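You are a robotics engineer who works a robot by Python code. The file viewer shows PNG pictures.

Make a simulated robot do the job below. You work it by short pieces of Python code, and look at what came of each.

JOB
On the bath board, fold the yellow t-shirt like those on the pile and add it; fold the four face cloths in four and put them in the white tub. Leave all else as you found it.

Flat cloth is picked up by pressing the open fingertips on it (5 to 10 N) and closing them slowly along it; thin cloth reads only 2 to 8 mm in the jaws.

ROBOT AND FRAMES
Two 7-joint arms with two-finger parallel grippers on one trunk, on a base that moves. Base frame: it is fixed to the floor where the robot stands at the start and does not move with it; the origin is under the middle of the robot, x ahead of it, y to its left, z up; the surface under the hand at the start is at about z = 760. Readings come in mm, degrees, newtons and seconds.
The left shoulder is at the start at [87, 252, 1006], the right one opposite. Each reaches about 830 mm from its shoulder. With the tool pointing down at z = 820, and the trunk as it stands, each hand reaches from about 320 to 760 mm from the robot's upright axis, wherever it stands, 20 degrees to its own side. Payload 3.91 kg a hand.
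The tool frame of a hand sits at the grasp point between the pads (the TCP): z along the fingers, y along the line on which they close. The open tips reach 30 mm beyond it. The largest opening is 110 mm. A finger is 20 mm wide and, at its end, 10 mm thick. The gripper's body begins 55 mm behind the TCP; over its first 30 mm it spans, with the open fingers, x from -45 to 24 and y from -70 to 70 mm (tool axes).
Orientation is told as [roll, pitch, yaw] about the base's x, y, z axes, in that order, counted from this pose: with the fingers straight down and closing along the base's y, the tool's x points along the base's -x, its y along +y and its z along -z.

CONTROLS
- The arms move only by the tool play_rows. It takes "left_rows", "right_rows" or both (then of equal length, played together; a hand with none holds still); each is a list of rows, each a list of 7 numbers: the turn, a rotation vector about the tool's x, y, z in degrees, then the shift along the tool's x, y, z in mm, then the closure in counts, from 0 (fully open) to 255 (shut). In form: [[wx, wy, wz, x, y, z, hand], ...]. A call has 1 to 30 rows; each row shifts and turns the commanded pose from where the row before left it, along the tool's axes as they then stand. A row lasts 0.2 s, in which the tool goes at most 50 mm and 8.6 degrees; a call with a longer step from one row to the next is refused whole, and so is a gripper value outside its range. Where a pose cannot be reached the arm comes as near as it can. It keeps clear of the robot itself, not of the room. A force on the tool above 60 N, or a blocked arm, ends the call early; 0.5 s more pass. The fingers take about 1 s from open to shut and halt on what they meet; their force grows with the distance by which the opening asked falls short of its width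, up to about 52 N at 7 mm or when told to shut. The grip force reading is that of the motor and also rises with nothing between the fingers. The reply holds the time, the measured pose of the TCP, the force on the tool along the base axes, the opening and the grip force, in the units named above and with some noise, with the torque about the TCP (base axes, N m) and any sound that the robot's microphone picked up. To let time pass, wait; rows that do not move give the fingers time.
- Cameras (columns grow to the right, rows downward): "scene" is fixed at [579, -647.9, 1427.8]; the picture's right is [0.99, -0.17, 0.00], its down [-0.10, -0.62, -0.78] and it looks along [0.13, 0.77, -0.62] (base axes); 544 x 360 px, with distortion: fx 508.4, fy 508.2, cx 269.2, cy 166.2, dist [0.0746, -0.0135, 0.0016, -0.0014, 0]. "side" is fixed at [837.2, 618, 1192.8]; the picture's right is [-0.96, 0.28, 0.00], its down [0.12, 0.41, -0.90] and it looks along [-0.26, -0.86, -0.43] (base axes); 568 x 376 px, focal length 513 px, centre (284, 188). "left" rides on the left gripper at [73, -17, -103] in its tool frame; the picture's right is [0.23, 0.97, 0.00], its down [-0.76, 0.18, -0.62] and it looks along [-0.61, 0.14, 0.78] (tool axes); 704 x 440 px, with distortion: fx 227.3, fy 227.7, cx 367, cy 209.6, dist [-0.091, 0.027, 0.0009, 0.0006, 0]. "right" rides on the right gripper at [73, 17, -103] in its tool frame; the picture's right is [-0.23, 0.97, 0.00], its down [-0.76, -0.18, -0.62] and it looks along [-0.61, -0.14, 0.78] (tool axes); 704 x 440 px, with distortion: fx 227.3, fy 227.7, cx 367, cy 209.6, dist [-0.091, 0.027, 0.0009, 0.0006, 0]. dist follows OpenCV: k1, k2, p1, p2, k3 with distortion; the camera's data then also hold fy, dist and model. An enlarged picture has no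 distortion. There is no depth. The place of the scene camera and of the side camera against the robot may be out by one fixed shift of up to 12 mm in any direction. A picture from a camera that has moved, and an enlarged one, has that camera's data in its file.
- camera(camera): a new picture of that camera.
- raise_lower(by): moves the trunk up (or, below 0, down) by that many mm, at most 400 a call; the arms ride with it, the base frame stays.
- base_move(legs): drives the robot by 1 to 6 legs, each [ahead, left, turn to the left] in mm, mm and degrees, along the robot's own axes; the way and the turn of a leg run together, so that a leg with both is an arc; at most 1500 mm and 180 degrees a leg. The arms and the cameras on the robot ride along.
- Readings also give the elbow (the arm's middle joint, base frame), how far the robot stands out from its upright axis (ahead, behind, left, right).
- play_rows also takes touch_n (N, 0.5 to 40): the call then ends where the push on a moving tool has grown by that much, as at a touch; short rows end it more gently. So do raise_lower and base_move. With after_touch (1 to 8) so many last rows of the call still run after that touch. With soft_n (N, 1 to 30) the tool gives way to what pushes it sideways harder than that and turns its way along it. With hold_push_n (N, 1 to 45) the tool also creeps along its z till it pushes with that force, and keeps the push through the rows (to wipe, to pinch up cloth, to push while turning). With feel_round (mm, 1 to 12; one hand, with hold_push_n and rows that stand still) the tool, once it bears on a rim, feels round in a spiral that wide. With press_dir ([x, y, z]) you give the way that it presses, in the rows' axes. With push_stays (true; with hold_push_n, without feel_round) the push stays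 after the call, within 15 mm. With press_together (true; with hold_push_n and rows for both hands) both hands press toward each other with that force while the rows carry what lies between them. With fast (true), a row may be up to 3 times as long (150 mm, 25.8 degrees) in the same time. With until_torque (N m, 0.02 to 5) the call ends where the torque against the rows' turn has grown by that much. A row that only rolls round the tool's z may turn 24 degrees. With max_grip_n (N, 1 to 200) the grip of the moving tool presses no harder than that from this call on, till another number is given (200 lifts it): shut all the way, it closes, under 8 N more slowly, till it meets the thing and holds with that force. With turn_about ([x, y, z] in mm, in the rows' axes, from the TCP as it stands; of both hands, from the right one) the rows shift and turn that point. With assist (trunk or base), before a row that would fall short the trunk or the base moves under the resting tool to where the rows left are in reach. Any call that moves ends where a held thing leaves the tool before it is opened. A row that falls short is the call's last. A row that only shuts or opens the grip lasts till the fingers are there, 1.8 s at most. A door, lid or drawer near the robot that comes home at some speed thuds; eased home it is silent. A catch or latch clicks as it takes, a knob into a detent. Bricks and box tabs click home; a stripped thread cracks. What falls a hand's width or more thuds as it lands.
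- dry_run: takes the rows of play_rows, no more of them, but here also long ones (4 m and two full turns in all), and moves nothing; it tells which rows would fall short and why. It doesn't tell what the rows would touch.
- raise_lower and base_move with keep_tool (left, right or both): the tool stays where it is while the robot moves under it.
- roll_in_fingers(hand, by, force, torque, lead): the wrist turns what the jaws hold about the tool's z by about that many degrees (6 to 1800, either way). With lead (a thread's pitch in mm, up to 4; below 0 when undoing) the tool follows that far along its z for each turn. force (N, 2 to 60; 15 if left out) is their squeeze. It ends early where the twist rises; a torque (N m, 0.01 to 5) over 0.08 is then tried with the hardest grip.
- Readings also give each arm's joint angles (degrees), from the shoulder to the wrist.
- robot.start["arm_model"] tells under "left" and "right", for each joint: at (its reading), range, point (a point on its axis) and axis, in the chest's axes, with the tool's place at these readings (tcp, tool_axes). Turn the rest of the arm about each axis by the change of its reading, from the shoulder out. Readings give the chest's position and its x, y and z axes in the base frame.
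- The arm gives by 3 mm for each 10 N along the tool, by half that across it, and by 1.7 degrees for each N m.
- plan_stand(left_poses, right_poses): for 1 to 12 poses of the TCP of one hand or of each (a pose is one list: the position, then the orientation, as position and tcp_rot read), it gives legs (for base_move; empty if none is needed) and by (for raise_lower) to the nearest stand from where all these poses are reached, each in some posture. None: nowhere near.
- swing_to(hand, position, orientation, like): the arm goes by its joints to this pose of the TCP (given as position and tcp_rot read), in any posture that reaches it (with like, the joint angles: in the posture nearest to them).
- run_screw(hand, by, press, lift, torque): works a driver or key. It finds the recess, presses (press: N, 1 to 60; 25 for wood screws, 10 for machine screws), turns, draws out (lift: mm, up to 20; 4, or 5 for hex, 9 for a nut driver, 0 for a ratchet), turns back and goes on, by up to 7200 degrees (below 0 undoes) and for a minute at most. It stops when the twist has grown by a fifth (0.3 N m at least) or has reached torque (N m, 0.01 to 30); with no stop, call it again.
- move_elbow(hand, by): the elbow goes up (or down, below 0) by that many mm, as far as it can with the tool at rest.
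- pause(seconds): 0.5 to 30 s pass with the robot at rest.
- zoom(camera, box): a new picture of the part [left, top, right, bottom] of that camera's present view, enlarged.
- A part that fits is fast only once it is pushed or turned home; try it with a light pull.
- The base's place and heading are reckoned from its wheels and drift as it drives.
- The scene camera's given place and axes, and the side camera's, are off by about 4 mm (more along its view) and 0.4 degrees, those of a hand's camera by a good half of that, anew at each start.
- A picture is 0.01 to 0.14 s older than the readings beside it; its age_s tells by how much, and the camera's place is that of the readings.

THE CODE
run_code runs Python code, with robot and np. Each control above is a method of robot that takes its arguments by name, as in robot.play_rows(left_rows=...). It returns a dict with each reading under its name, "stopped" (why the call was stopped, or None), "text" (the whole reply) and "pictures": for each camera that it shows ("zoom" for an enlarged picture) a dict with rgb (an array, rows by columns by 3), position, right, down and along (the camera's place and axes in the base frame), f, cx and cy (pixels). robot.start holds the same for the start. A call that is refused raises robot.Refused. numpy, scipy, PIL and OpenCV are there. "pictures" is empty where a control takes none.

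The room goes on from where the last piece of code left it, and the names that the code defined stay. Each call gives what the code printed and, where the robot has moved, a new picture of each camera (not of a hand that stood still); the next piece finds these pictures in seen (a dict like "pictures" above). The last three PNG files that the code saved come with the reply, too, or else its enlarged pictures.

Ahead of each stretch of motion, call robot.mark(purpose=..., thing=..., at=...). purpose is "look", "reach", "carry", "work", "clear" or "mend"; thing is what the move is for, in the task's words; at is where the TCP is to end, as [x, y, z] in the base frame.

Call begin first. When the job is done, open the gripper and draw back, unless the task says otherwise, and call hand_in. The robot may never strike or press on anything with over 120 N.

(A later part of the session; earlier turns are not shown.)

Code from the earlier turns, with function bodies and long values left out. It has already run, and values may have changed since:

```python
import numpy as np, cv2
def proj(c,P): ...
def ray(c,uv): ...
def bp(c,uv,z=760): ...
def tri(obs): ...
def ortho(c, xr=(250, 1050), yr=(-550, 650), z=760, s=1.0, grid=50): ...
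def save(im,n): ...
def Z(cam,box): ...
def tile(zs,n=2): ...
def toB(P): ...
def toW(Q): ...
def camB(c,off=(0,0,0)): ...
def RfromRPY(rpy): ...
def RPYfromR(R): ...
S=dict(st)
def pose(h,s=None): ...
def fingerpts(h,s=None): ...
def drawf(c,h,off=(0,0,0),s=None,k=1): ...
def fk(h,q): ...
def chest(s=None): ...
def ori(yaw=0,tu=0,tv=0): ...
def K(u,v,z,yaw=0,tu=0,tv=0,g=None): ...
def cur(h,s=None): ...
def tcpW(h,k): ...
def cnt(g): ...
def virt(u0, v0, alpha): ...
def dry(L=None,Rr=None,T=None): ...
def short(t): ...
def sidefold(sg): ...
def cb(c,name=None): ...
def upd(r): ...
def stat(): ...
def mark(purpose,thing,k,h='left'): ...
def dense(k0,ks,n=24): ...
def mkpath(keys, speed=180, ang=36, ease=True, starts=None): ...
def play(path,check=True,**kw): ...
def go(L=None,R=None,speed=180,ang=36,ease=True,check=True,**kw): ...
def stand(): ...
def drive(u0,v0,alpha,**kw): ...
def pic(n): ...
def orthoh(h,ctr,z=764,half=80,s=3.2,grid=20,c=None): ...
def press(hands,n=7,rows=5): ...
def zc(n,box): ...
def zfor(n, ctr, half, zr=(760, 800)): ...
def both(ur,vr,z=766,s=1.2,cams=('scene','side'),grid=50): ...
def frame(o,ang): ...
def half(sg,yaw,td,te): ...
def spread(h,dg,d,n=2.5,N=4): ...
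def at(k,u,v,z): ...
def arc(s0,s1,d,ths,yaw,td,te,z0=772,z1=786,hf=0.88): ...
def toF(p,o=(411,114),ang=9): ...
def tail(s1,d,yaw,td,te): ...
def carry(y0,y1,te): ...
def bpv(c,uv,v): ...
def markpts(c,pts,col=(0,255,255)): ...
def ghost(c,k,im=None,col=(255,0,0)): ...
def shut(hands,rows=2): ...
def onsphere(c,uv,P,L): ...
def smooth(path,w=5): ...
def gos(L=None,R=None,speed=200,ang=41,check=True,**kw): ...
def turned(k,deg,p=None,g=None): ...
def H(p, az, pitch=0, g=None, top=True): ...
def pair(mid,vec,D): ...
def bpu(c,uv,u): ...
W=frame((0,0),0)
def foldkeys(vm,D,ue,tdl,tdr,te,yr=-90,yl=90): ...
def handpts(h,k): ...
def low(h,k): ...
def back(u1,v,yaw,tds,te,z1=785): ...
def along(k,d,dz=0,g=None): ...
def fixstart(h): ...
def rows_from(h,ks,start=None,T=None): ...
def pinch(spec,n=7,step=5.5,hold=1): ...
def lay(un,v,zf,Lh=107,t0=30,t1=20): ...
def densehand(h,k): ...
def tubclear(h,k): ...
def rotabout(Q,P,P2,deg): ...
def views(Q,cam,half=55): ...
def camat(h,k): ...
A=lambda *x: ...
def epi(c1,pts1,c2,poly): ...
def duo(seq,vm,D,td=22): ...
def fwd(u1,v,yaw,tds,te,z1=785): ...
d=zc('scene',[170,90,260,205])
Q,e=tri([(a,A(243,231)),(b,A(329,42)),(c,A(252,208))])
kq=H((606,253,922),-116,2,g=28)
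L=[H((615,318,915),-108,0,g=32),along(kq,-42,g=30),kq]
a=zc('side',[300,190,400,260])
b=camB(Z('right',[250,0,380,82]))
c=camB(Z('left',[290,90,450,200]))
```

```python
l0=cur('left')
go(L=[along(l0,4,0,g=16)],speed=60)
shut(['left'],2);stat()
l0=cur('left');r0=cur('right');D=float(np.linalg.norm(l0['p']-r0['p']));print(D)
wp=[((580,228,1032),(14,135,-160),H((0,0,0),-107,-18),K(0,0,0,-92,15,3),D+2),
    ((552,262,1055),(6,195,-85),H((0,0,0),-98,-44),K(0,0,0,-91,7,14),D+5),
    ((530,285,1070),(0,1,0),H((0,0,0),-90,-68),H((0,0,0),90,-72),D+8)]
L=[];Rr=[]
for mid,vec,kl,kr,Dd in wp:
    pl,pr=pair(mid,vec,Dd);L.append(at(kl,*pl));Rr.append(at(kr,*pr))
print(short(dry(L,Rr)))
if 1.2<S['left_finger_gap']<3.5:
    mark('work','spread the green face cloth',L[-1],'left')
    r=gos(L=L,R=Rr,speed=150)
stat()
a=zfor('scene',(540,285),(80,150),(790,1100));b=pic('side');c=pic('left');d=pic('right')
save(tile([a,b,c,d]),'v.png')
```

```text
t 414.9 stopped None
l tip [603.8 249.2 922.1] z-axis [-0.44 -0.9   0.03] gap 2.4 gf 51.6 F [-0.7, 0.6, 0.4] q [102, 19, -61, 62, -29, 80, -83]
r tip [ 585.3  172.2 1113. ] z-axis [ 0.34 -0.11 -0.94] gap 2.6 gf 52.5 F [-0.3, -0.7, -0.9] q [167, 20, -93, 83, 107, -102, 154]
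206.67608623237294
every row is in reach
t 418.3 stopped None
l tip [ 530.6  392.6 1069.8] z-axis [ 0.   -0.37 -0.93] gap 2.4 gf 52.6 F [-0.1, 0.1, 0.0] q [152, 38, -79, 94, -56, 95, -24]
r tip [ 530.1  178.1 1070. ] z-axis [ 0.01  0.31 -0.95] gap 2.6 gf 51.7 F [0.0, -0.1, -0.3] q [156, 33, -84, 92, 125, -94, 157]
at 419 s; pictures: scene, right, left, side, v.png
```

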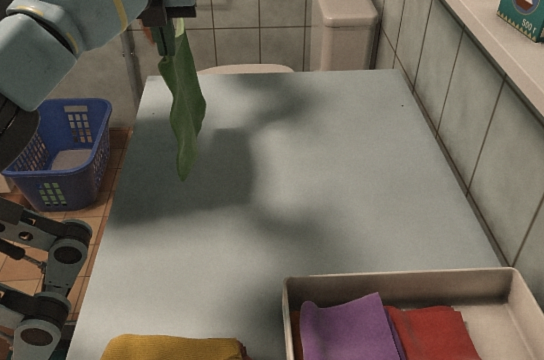

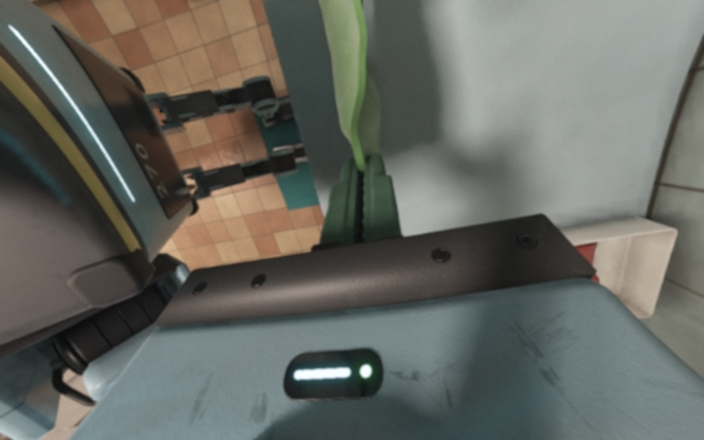

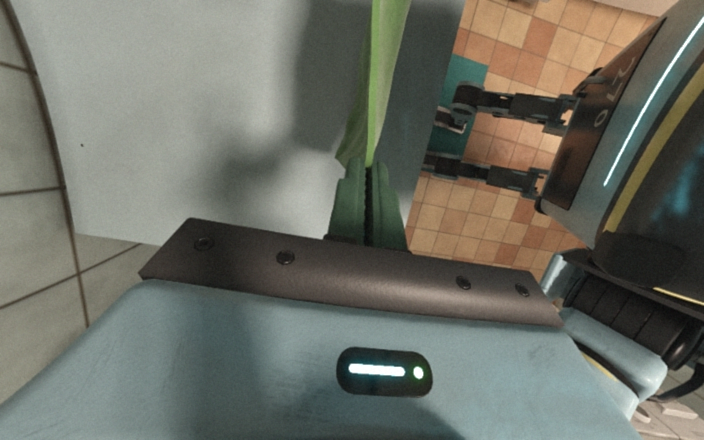

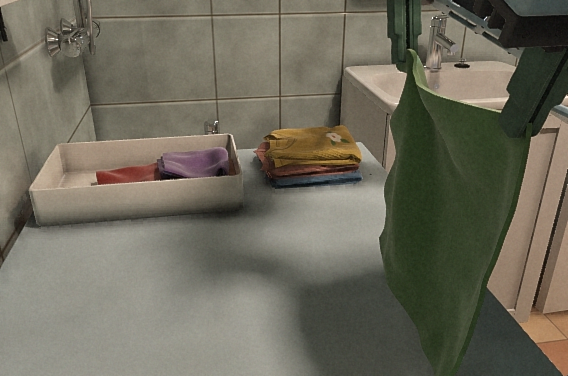

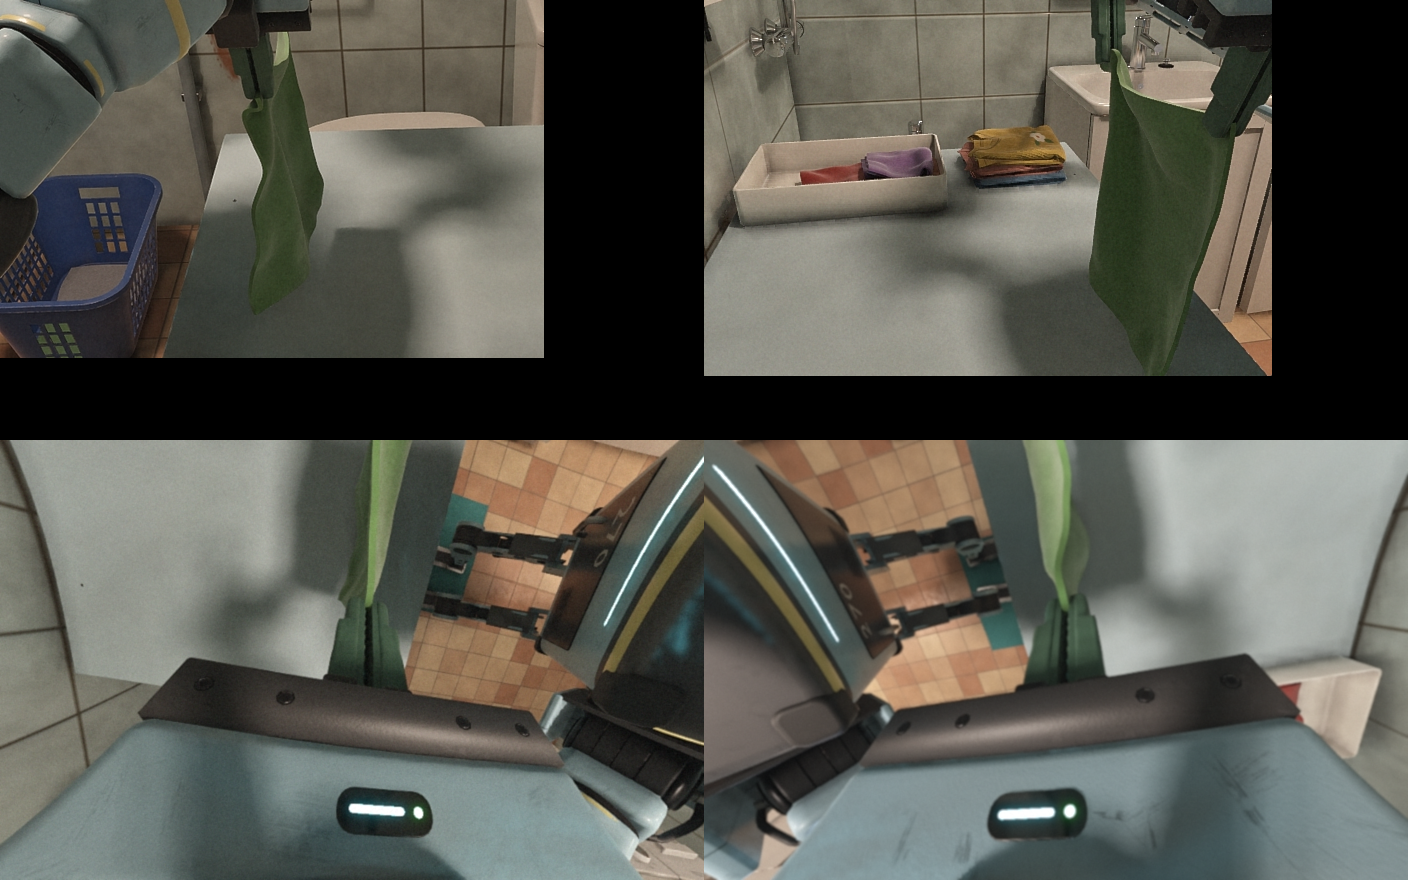

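```python
a=zc('scene',[130,20,240,200]);b=zc('side',[370,30,550,150]);c=camB(Z('left',[290,0,460,190]));d=camB(Z('right',[290,0,440,190]))
save(tile([a,b,c,d]),'v.png')
sa=pic('scene');sb=pic('side');save(tile([sa,sb]),'w.png')
```

```text
at 422 s; pictures: v.png, w.png
```

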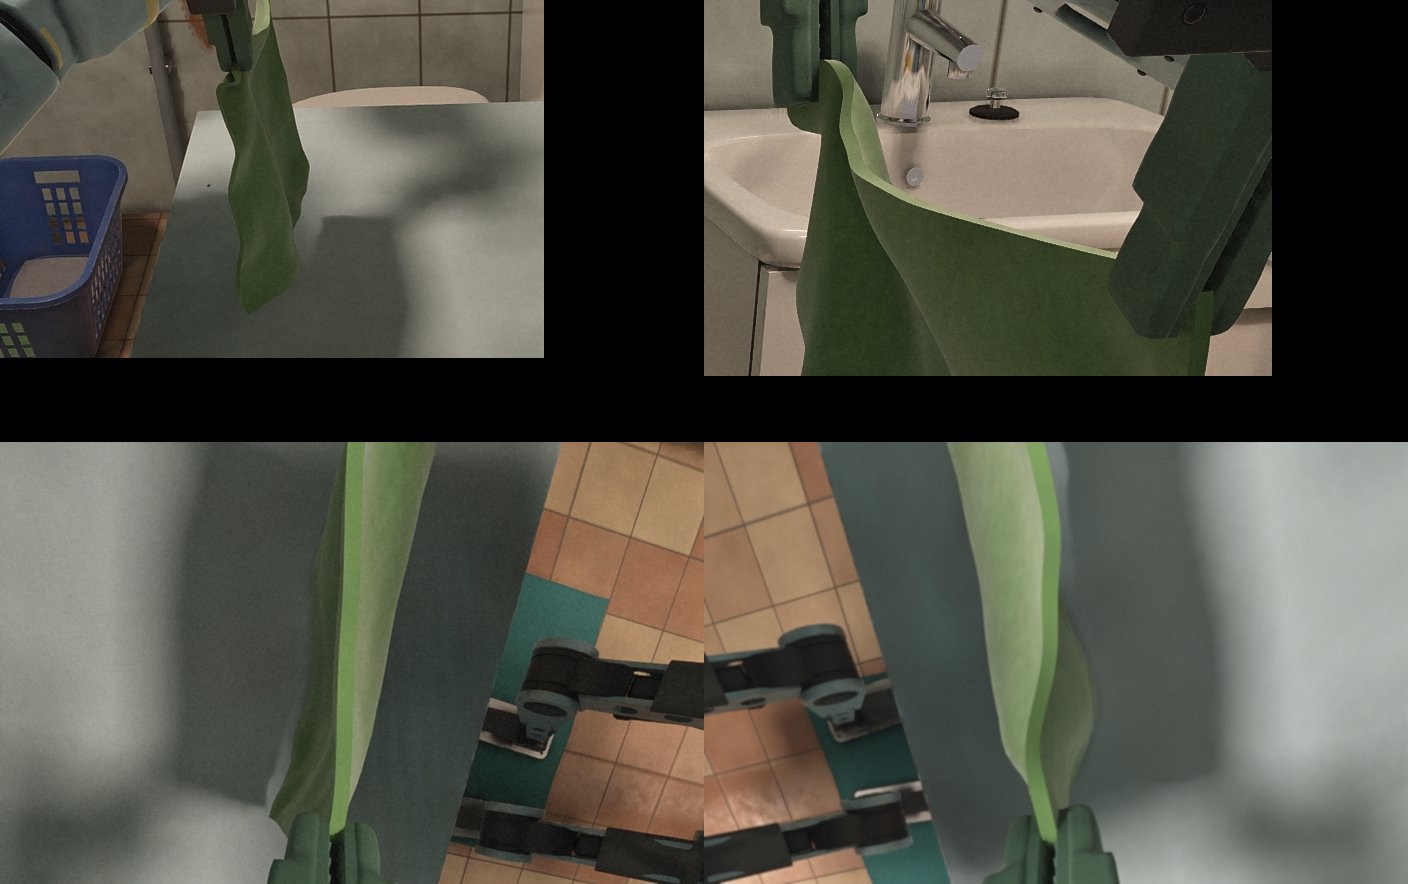

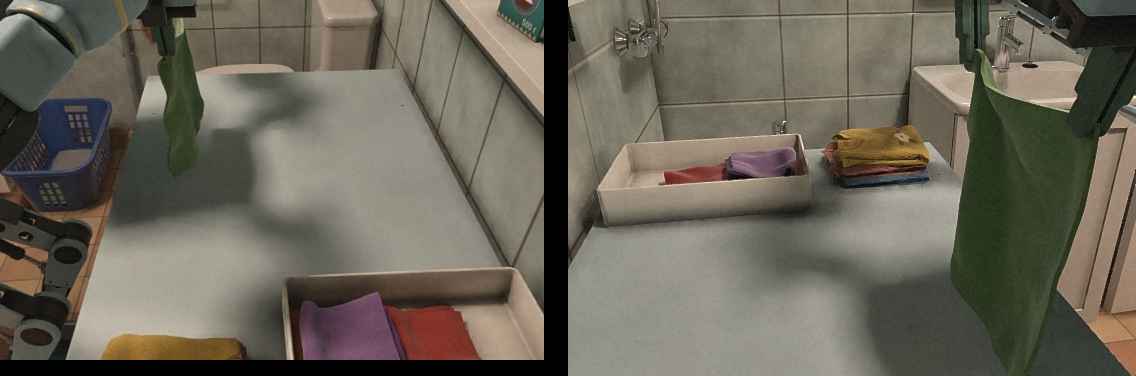

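```python
vm=285;D=227
def duo2(seq,vm,D,tl,tr):
    return [W(u,vm+D/2,z,90,ts,-tl) for u,z,ts in seq],[W(u,vm-D/2,z,-90,ts,tr) for u,z,ts in seq]
L0,R0_=duo2([(532,1042,3)],vm,D,22,3)
seq=[(568,1004,-2),(624,958,-6),(676,913,-8),(703,892,-4)]
L,Rr=duo2(seq,vm,D,22,3)
print(short(dry(L0+L+back(565,vm+D/2,90,(-22,-20,-18,-16),32,784),R0_+Rr+back(570,vm-D/2,-90,(3,3,3,3),32,784))))
mark('work','lay the green face cloth for the first fold',L[-1],'left')
gos(L=L0,R=R0_,speed=100)
stat()
a=zc('scene',[130,20,240,200]);b=zc('side',[370,60,550,180]);c=camB(Z('left',[290,0,460,190]));d=camB(Z('right',[290,0,440,190]))
save(tile([a,b,c,d]),'v.png')
```

```text
every row is in reach
t 423.6 stopped None
l tip [ 531.7  398.  1041.6] z-axis [ 0.04 -0.38 -0.93] gap 2.4 gf 51.8 F [-0.4, 0.0, 0.1] q [150, 42, -80, 100, -59, 90, -25]
r tip [ 532.   170.8 1041.9] z-axis [ 0.05  0.05 -1.  ] gap 2.6 gf 51.9 F [-0.2, -0.1, -0.4] q [158, 28, -89, 93, 119, -100, 159]
at 424 s; pictures: scene, right, left, side, v.png
```

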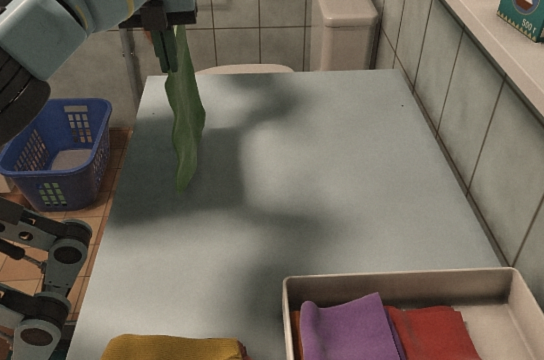

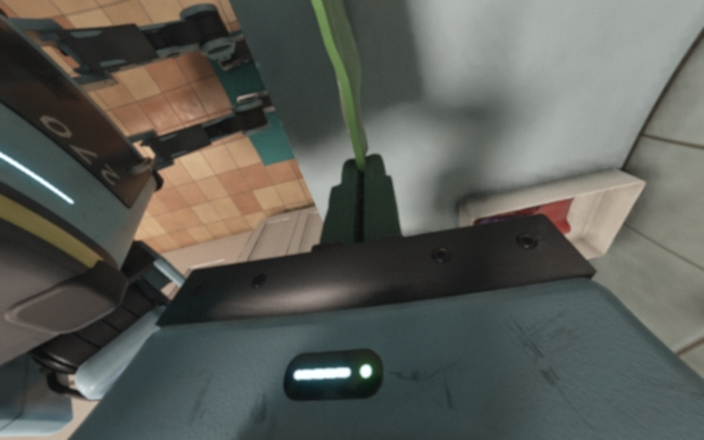

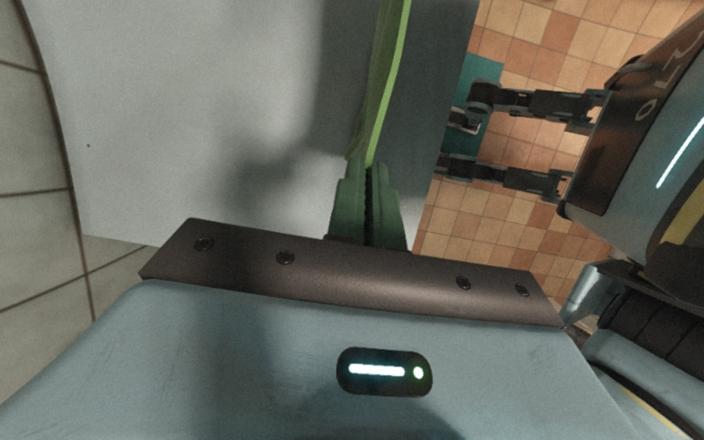

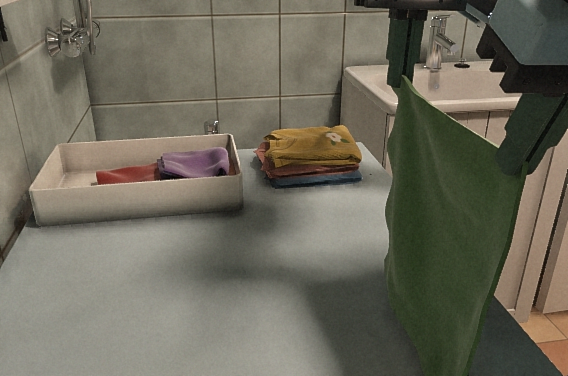

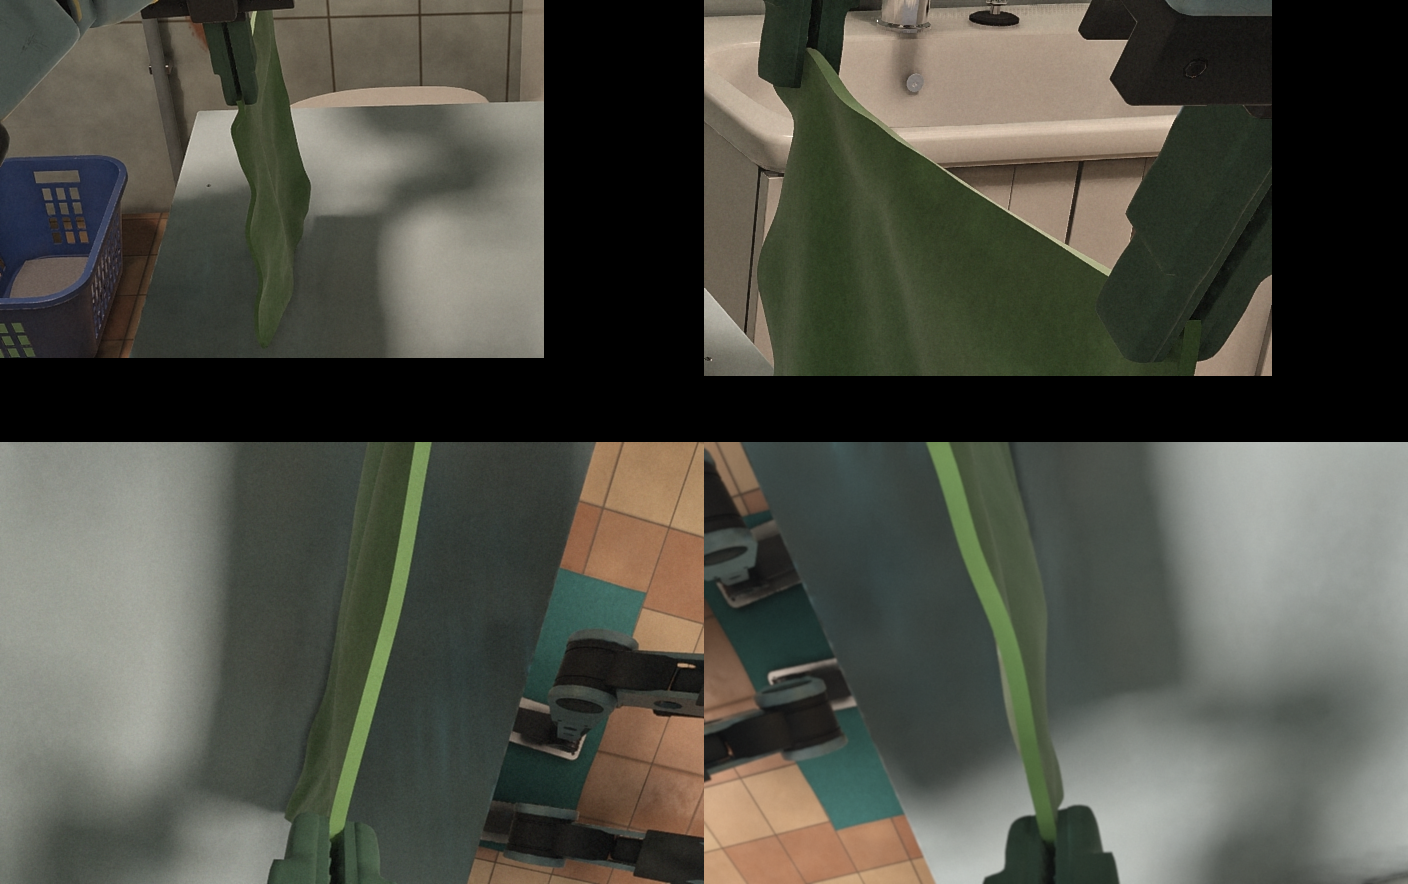

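```python
D=229
seq=[(545,1020,0),(580,1000,-3),(632,957,-6),(680,913,-8),(705,892,-4)]
L,Rr=duo2(seq,vm,D,22,3)
print(short(dry(L,Rr)))
r=go(L=L,R=Rr,speed=140)
stat()
save(both((470,770),(110,470),z=766,s=1.6,cams=('scene','side')),'o.png')
save(np.hstack([orthoh('left',(590,385),half=110,s=2.6),orthoh('right',(590,190),half=110,s=2.6)]),'h.png')
```

```text
every row is in reach
t 426.9 stopped None
l tip [705.7 400.7 893.5] z-axis [-0.06 -0.37 -0.93] gap 2.4 gf 52.2 F [-0.5, -1.0, 0.3] q [133, 23, -88, 56, -67, 89, -54]
r tip [705.1 171.3 891.8] z-axis [-0.07  0.05 -1.  ] gap 2.6 gf 52.0 F [-0.1, 0.6, -0.2] q [138, 9, -97, 47, 107, -96, 128]
at 427 s; pictures: scene, right, left, side, o.png, h.png
```

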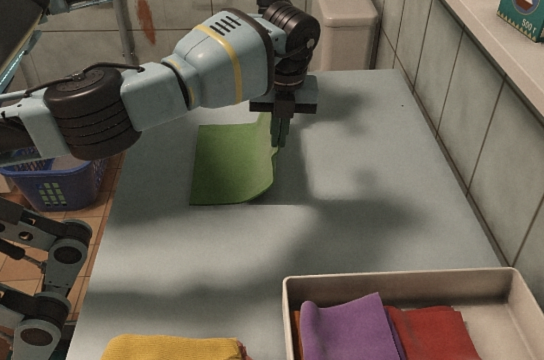

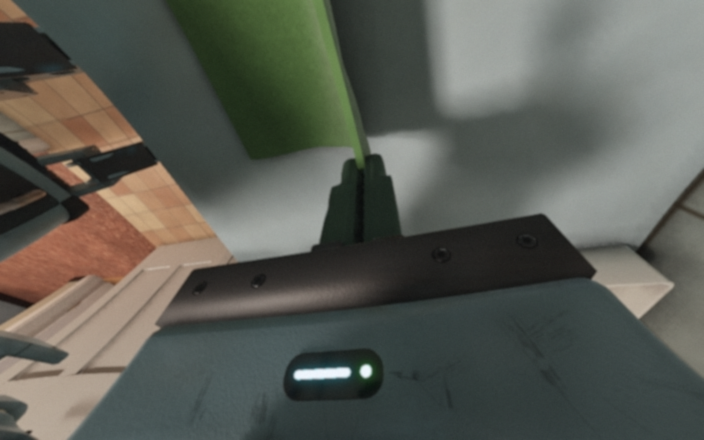

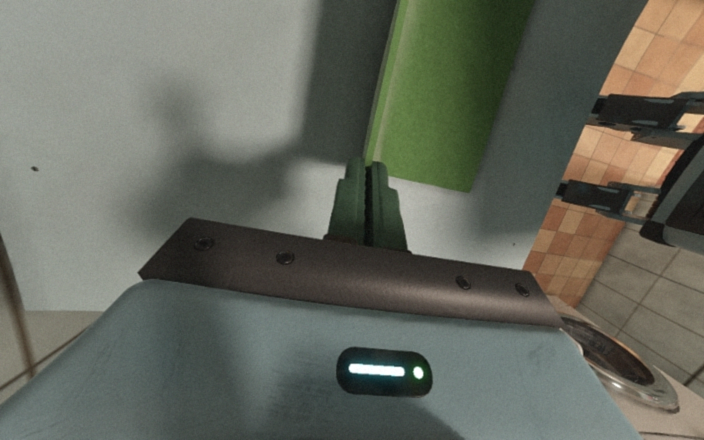

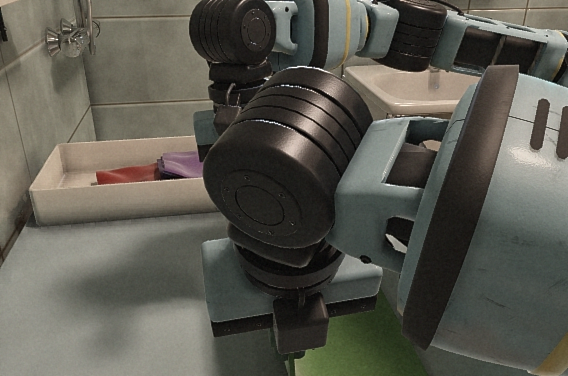

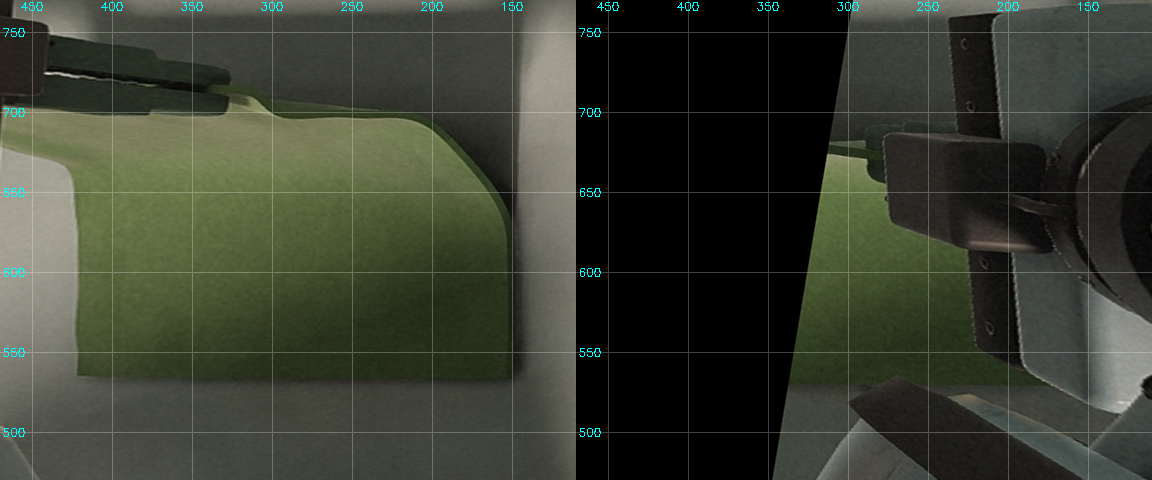

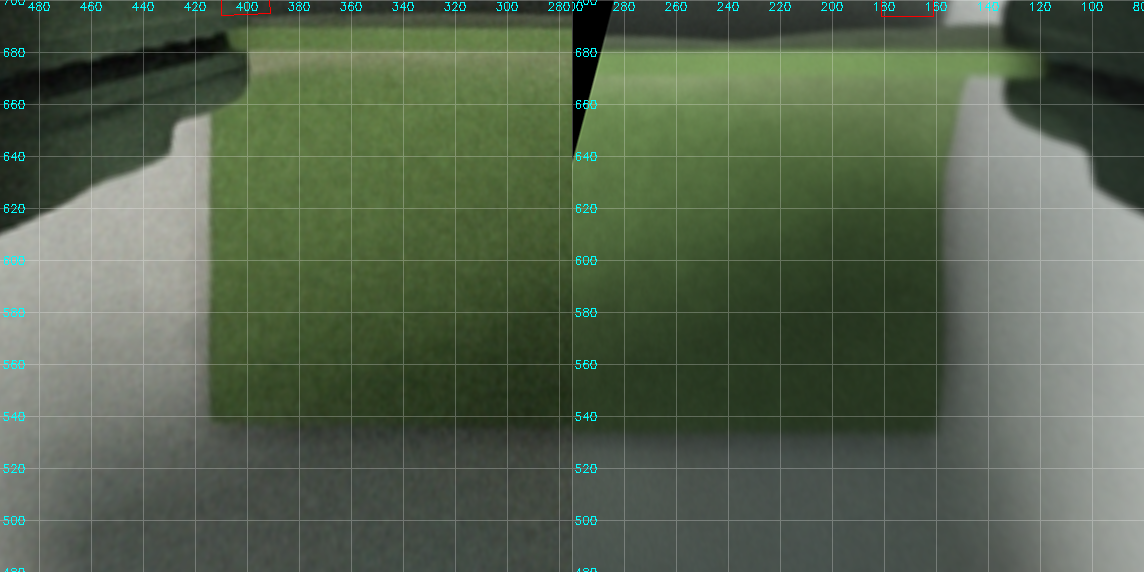

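```python
L=back(565,400,90,(-22,-20,-18,-16),32,784);Rr=back(558,171.5,-90,(3,3,3,3),32,783)
print(low('left',{**L[-1],'g':3}),low('right',{**Rr[-1],'g':3}))
print(short(dry(L,Rr)))
mark('work','first fold of the green face cloth',L[-1],'left')
r=go(L=L,R=Rr,speed=130)
stat();print(toB(S['right_elbow']),toB(S['left_elbow']))
a=zfor('scene',(600,285),(110,160),(760,830));b=zfor('side',(600,255),(110,120),(760,830));c=camB(Z('left',[240,30,500,192]));d=camB(Z('right',[240,30,500,192]))
save(tile([a,b,c,d]),'v.png')
save(np.hstack([orthoh('left',(580,365),z=768,half=70,s=4,grid=10),orthoh('right',(580,205),z=768,half=70,s=4,grid=10)]),'h.png')
```

```text
{'finger': 776, 'body': 805, 'cam': 894, 'wrist': 893} {'finger': 776, 'body': 815, 'cam': 885, 'wrist': 907}
every row is in reach
t 429.8 stopped None
l tip [564.4 400.2 784.3] z-axis [ 0.5  -0.28 -0.82] gap 2.4 gf 52.4 F [-0.6, -0.6, 0.5] q [128, 49, -101, 130, -125, 62, -4]
r tip [556.8 172.  782.9] z-axis [ 0.52  0.05 -0.85] gap 2.6 gf 51.6 F [-0.4, -0.1, -0.4] q [103, 33, -73, 127, 45, -99, 173]
[ 409.88256636 -138.07708643  901.1       ] [ 373.44465881  756.04691442 1010.        ]
at 430 s; pictures: scene, right, left, side, v.png, h.png
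```

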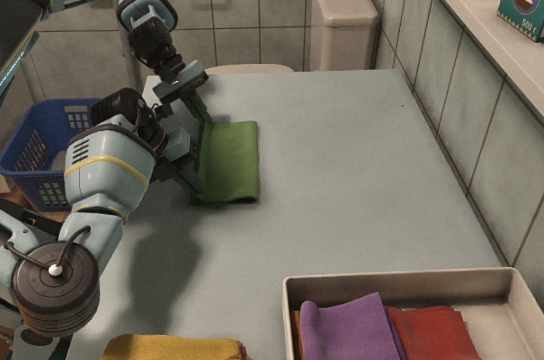

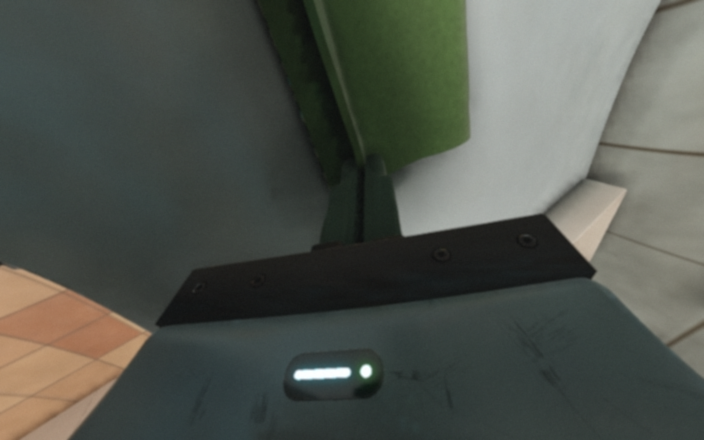

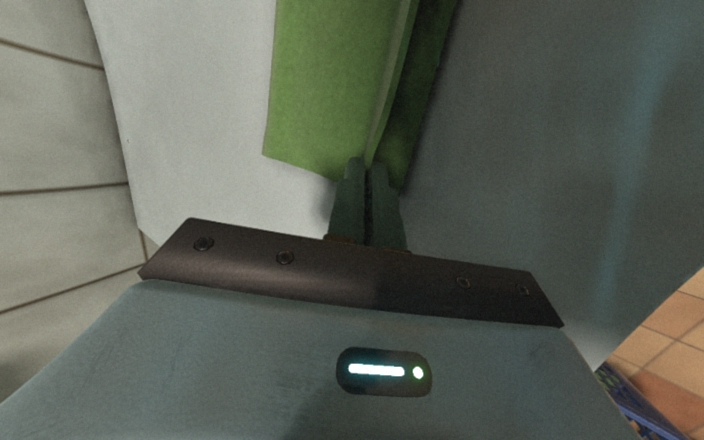

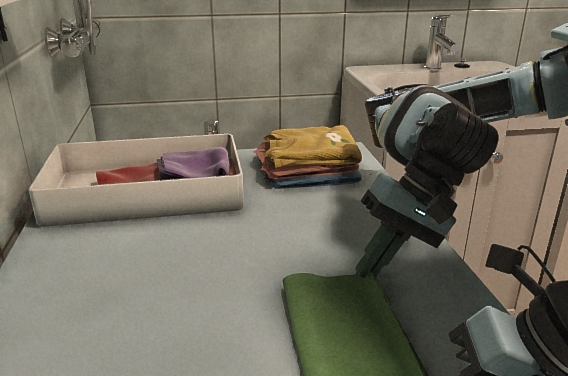

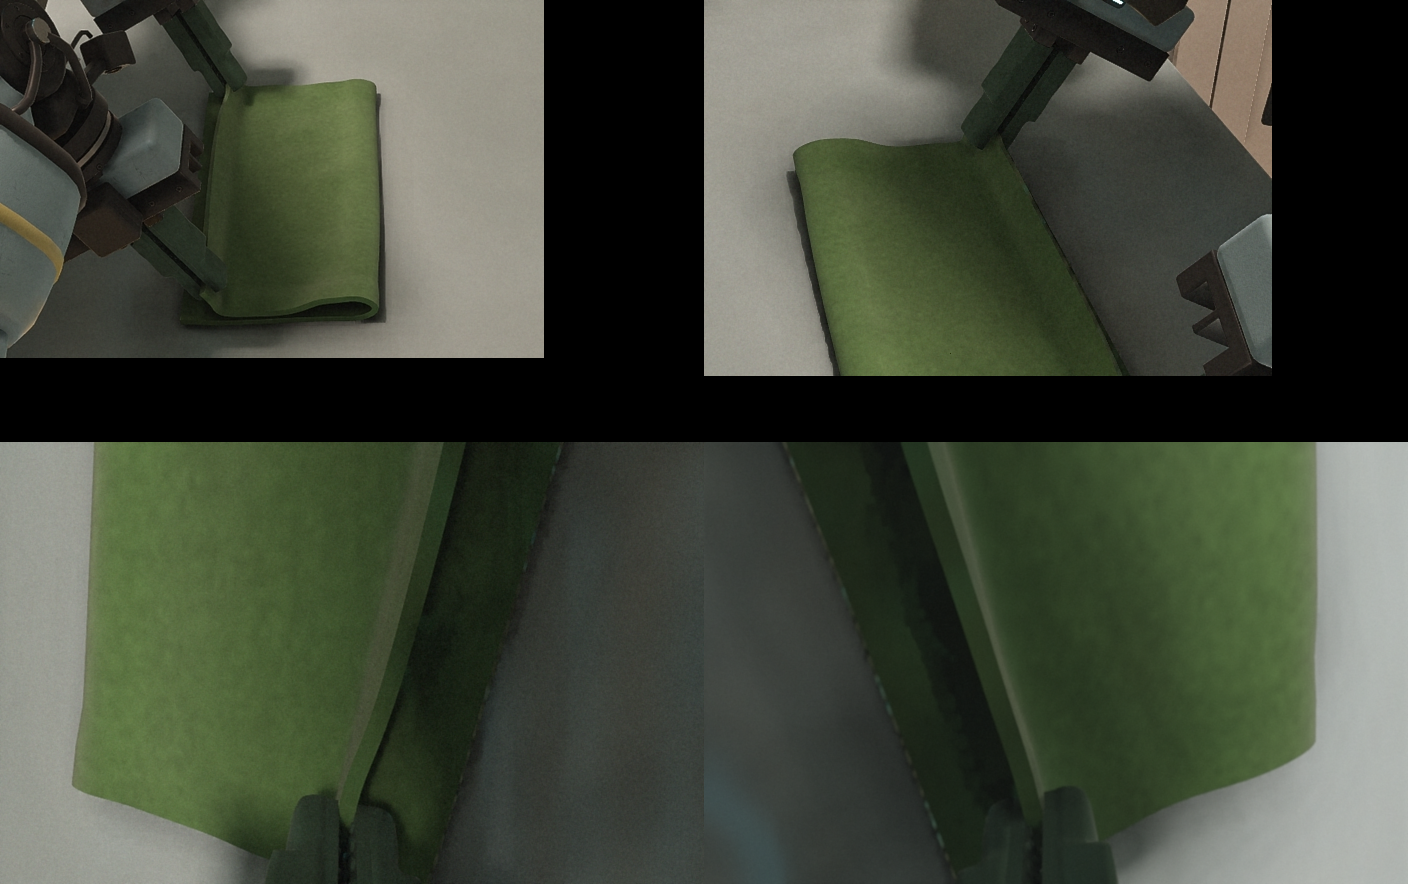

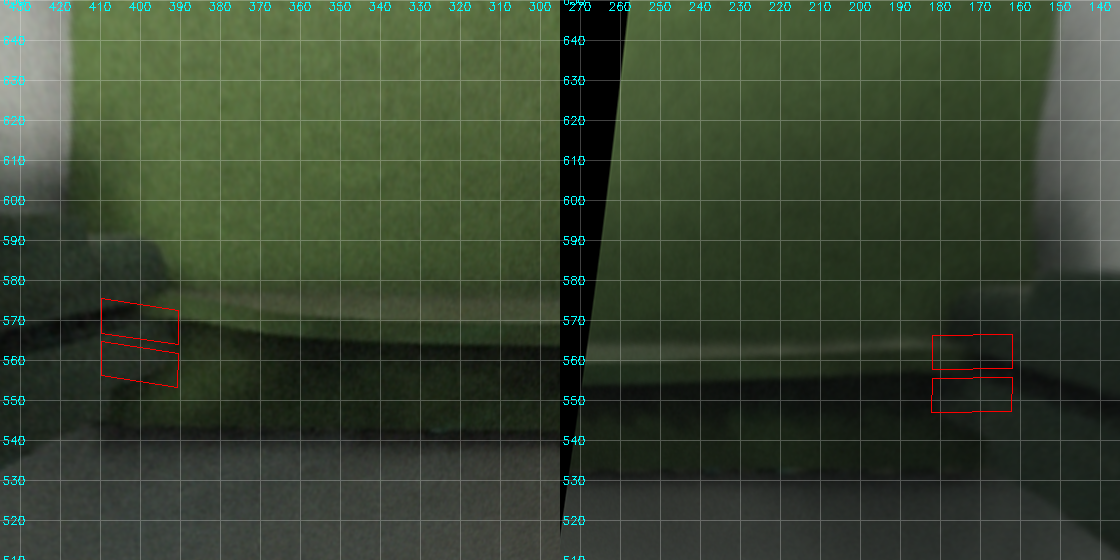

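```python
l0=cur('left');r0=cur('right')
mark('clear','green face cloth, first fold',along(l0,-30,10),'left')
L1=[along(l0,0,3,g=17)];R1=[W(557,172,786,-89,31,3,g=17)]
L=[along(l0,-30,5,g=20),{**W(535,435,850,90,22,-14),'g':30},{**W(525,500,915,90,12,-12),'g':30}]
Rr=[W(543,171,814,-86,28,3,g=20),{**W(555,195,852,-62,17,3),'g':45},{**W(598,278,862,-8,3,1),'g':70}]
print(short(dry(L1+L,R1+Rr)))
go(L=L1,R=R1,speed=60)
r=go(L=L,R=Rr,speed=170,ang=41)
stat();print(toB(S['right_elbow']))
save(both((480,740),(110,470),z=772,s=1.6,cams=('scene','side')),'o.png')
save(orthoh('right',(600,285),z=772,half=160,s=2.2),'h.png')
```

```text
every row is in reach
t 433.5 stopped None
l tip [525.6 500.2 915.6] z-axis [ 0.2  -0.21 -0.96] gap 31.2 gf 0.0 F [-0.4, -0.1, 0.1] q [146, 60, -91, 121, -77, 83, -30]
r tip [597.3 278.3 861.7] z-axis [ 0.05  0.02 -1.  ] gap 68.6 gf 0.1 F [-0.4, -0.2, -0.1] q [124, 8, -74, 82, 83, -103, 80]
[4.68443952e+02 3.91877885e-01 1.00290000e+03]
at 433 s; pictures: scene, right, left, side, o.png, h.png
```

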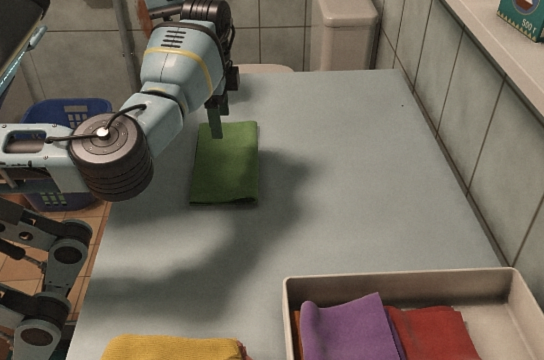

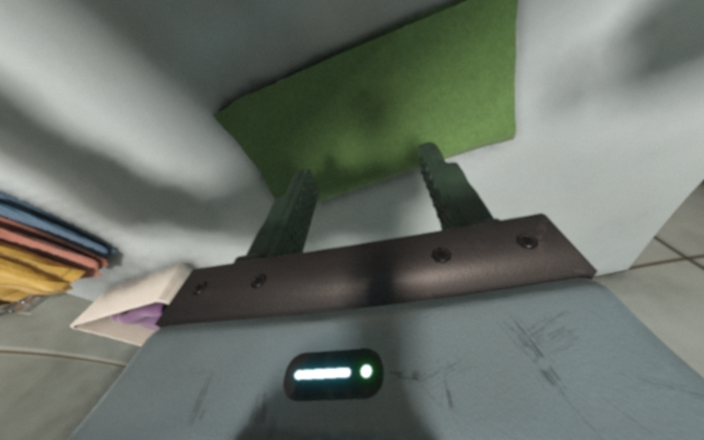

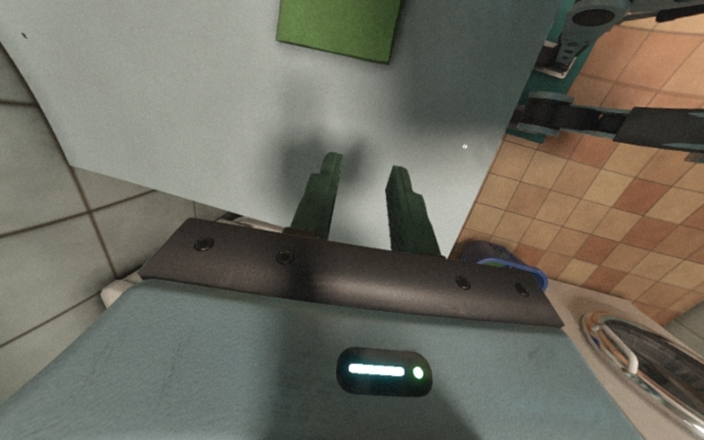

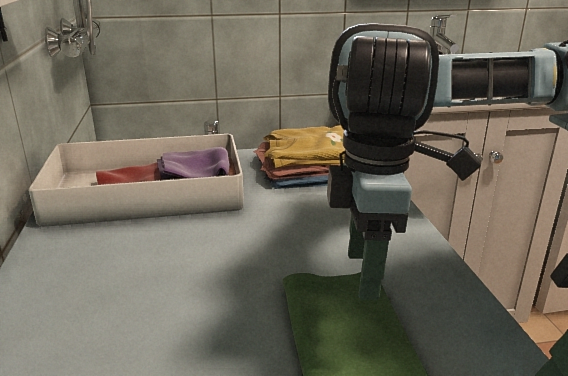

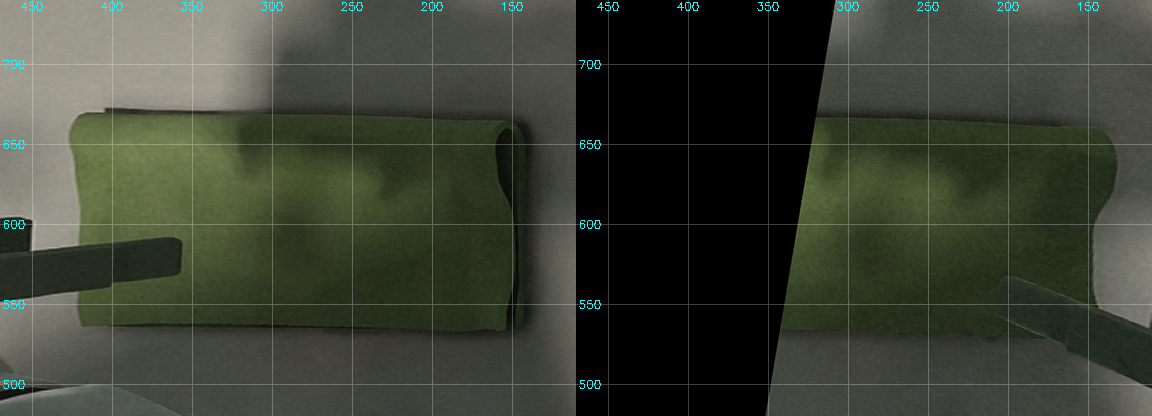

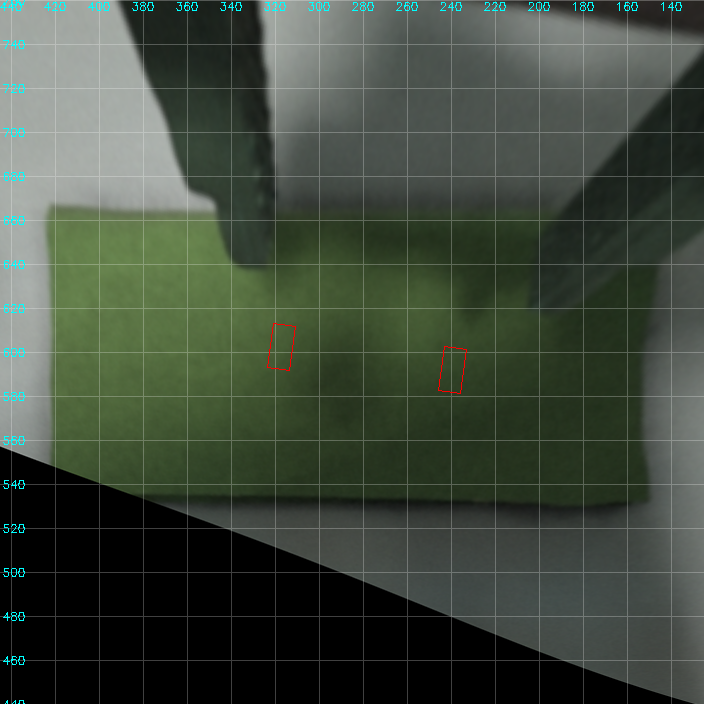

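```python
k=K(598,288,777,-1,0,0,g=70)
mark('reach','middle of the green face cloth',k,'right')
go(R=[K(598,286,810,-2,0,0,g=70),k],speed=130)
press(['right'],8,5);stat()
mark('work','pinch the green face cloth for the second fold',k,'right')
pinch({'right':(0,0)},n=8,step=7);stat()
a=zfor('scene',(600,288),(110,160),(760,830));b=zfor('side',(600,260),(110,120),(760,830));d=pic('right')
save(tile([a,b,d]),'v.png')
```

```text
t 436.1 stopped None
l tip [525.  500.2 915.6] z-axis [ 0.2  -0.21 -0.96] gap 31.2 gf 0.2 F [-0.3, -0.1, 0.1] q [146, 60, -91, 121, -78, 82, -30]
r tip [598.4 287.8 769.5] z-axis [ 0.  0. -1.] gap 68.4 gf 0.1 F [-1.0, -1.0, 7.6] q [116, 7, -80, 78, 79, -97, 71]
t 440.5 stopped None
l tip [525.1 500.3 915.6] z-axis [ 0.2  -0.21 -0.96] gap 31.2 gf 0.0 F [-0.4, -0.1, 0.1] q [146, 60, -91, 121, -78, 82, -30]
r tip [598.7 289.4 771.1] z-axis [ 0.01  0.01 -1.  ] gap 9.8 gf 52.1 F [1.5, 0.0, 7.8] q [116, 7, -79, 78, 79, -96, 71]
at 441 s; pictures: scene, right, side, v.png
```

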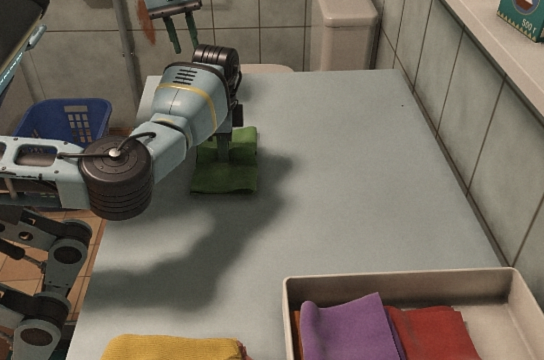

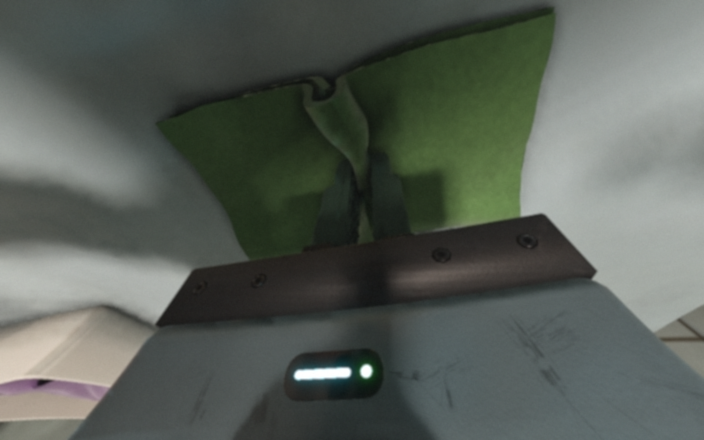

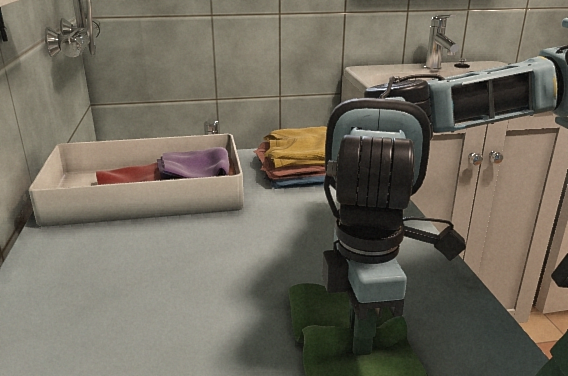

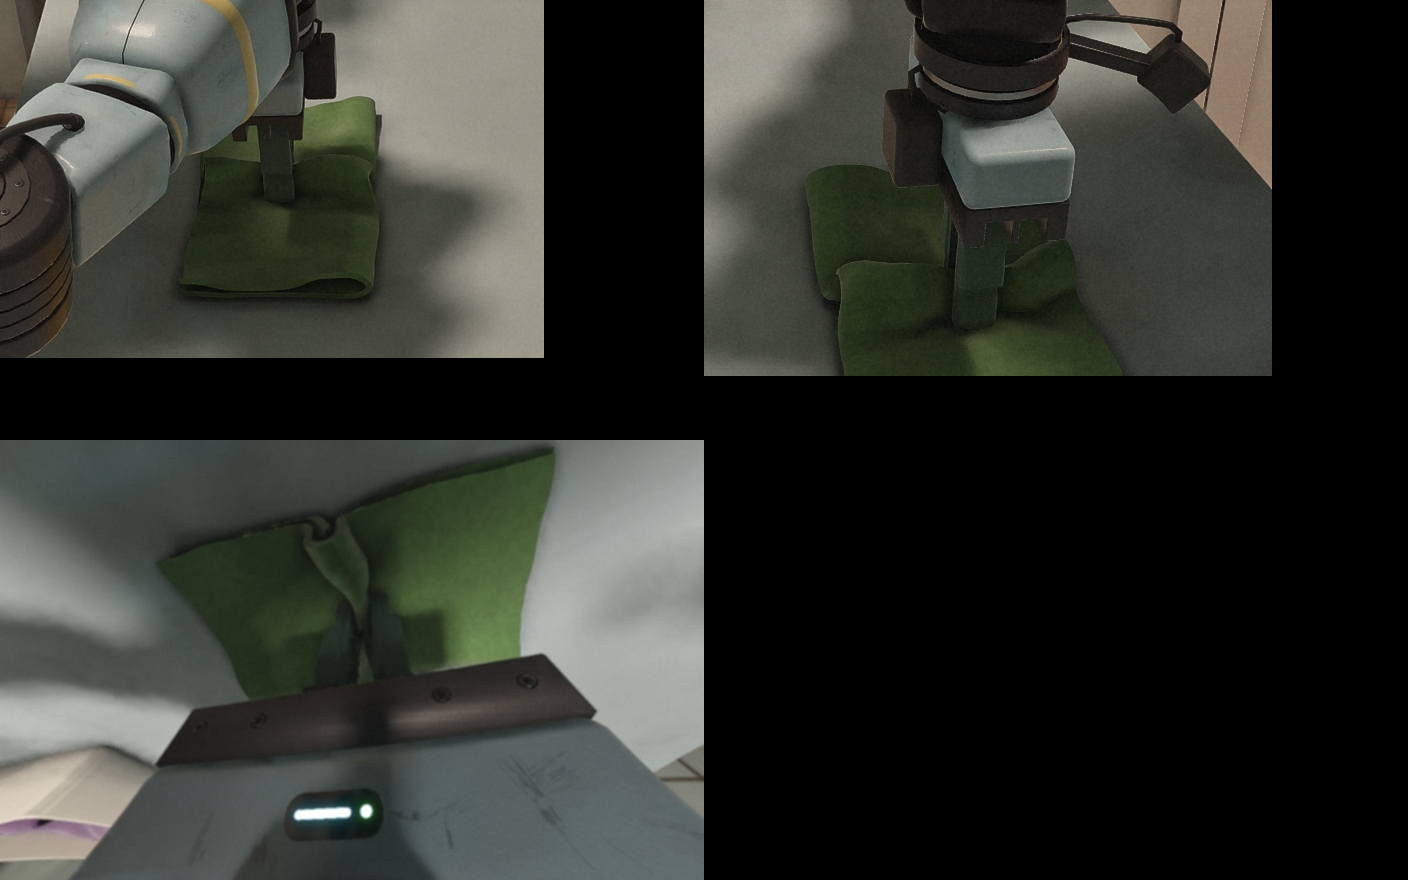

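```python
far0=K(955,-181,975,-90,46)
Rr=[K(598,288,830,-2,0),K(608,265,915,-24,8),K(655,170,975,-62,18),K(730,50,990,-90,28)]
print(short(dry(None,Rr)))
mark('carry','green face cloth to the white tub',K(894,-181,813,-90,30),'right')
r=gos(R=Rr,speed=200)
stat();print(toB(S['right_elbow']))
drive(82,125,0)
r=gos(R=[K(865,-158,990,-90,38),far0],speed=170)
stat();print(toB(S['right_elbow']))
a=zfor('side',(900,-180),(150,110),(766,990));d=pic('right')
save(tile([a,d]),'v.png')
save(orthoh('right',(900,-180),z=834,half=200,s=1.6),'h.png')
```

```text
every row is in reach
t 444.4 stopped None
l tip [525.5 499.9 915.3] z-axis [ 0.2  -0.21 -0.96] gap 31.2 gf 0.0 F [-0.3, 0.0, 0.2] q [146, 60, -91, 121, -78, 82, -30]
r tip [732.2  50.  989.1] z-axis [ 0.46 -0.   -0.89] gap 8.6 gf 46.4 F [-0.4, -0.4, -1.1] q [136, 34, -75, 81, 75, -93, 134]
[ 419.4230693  -142.74921695 1068.1       ]
stand [ 79.8 123.7  -0.4] None
t 449.5 stopped None
l tip [560.2 352.5 915.1] z-axis [ 0.2  -0.21 -0.96] gap 31.2 gf 0.1 F [-0.4, 0.0, 0.2] q [146, 60, -91, 121, -78, 82, -30]
r tip [ 953.9 -182.   974. ] z-axis [ 0.72 -0.   -0.7 ] gap 8.4 gf 44.8 F [-0.4, -0.5, -1.4] q [134, 13, -72, 19, 69, -58, 96]
[ 494.05637314 -176.20306513 1062.1       ]
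at 450 s; pictures: scene, right, left, side, v.png, h.png
```

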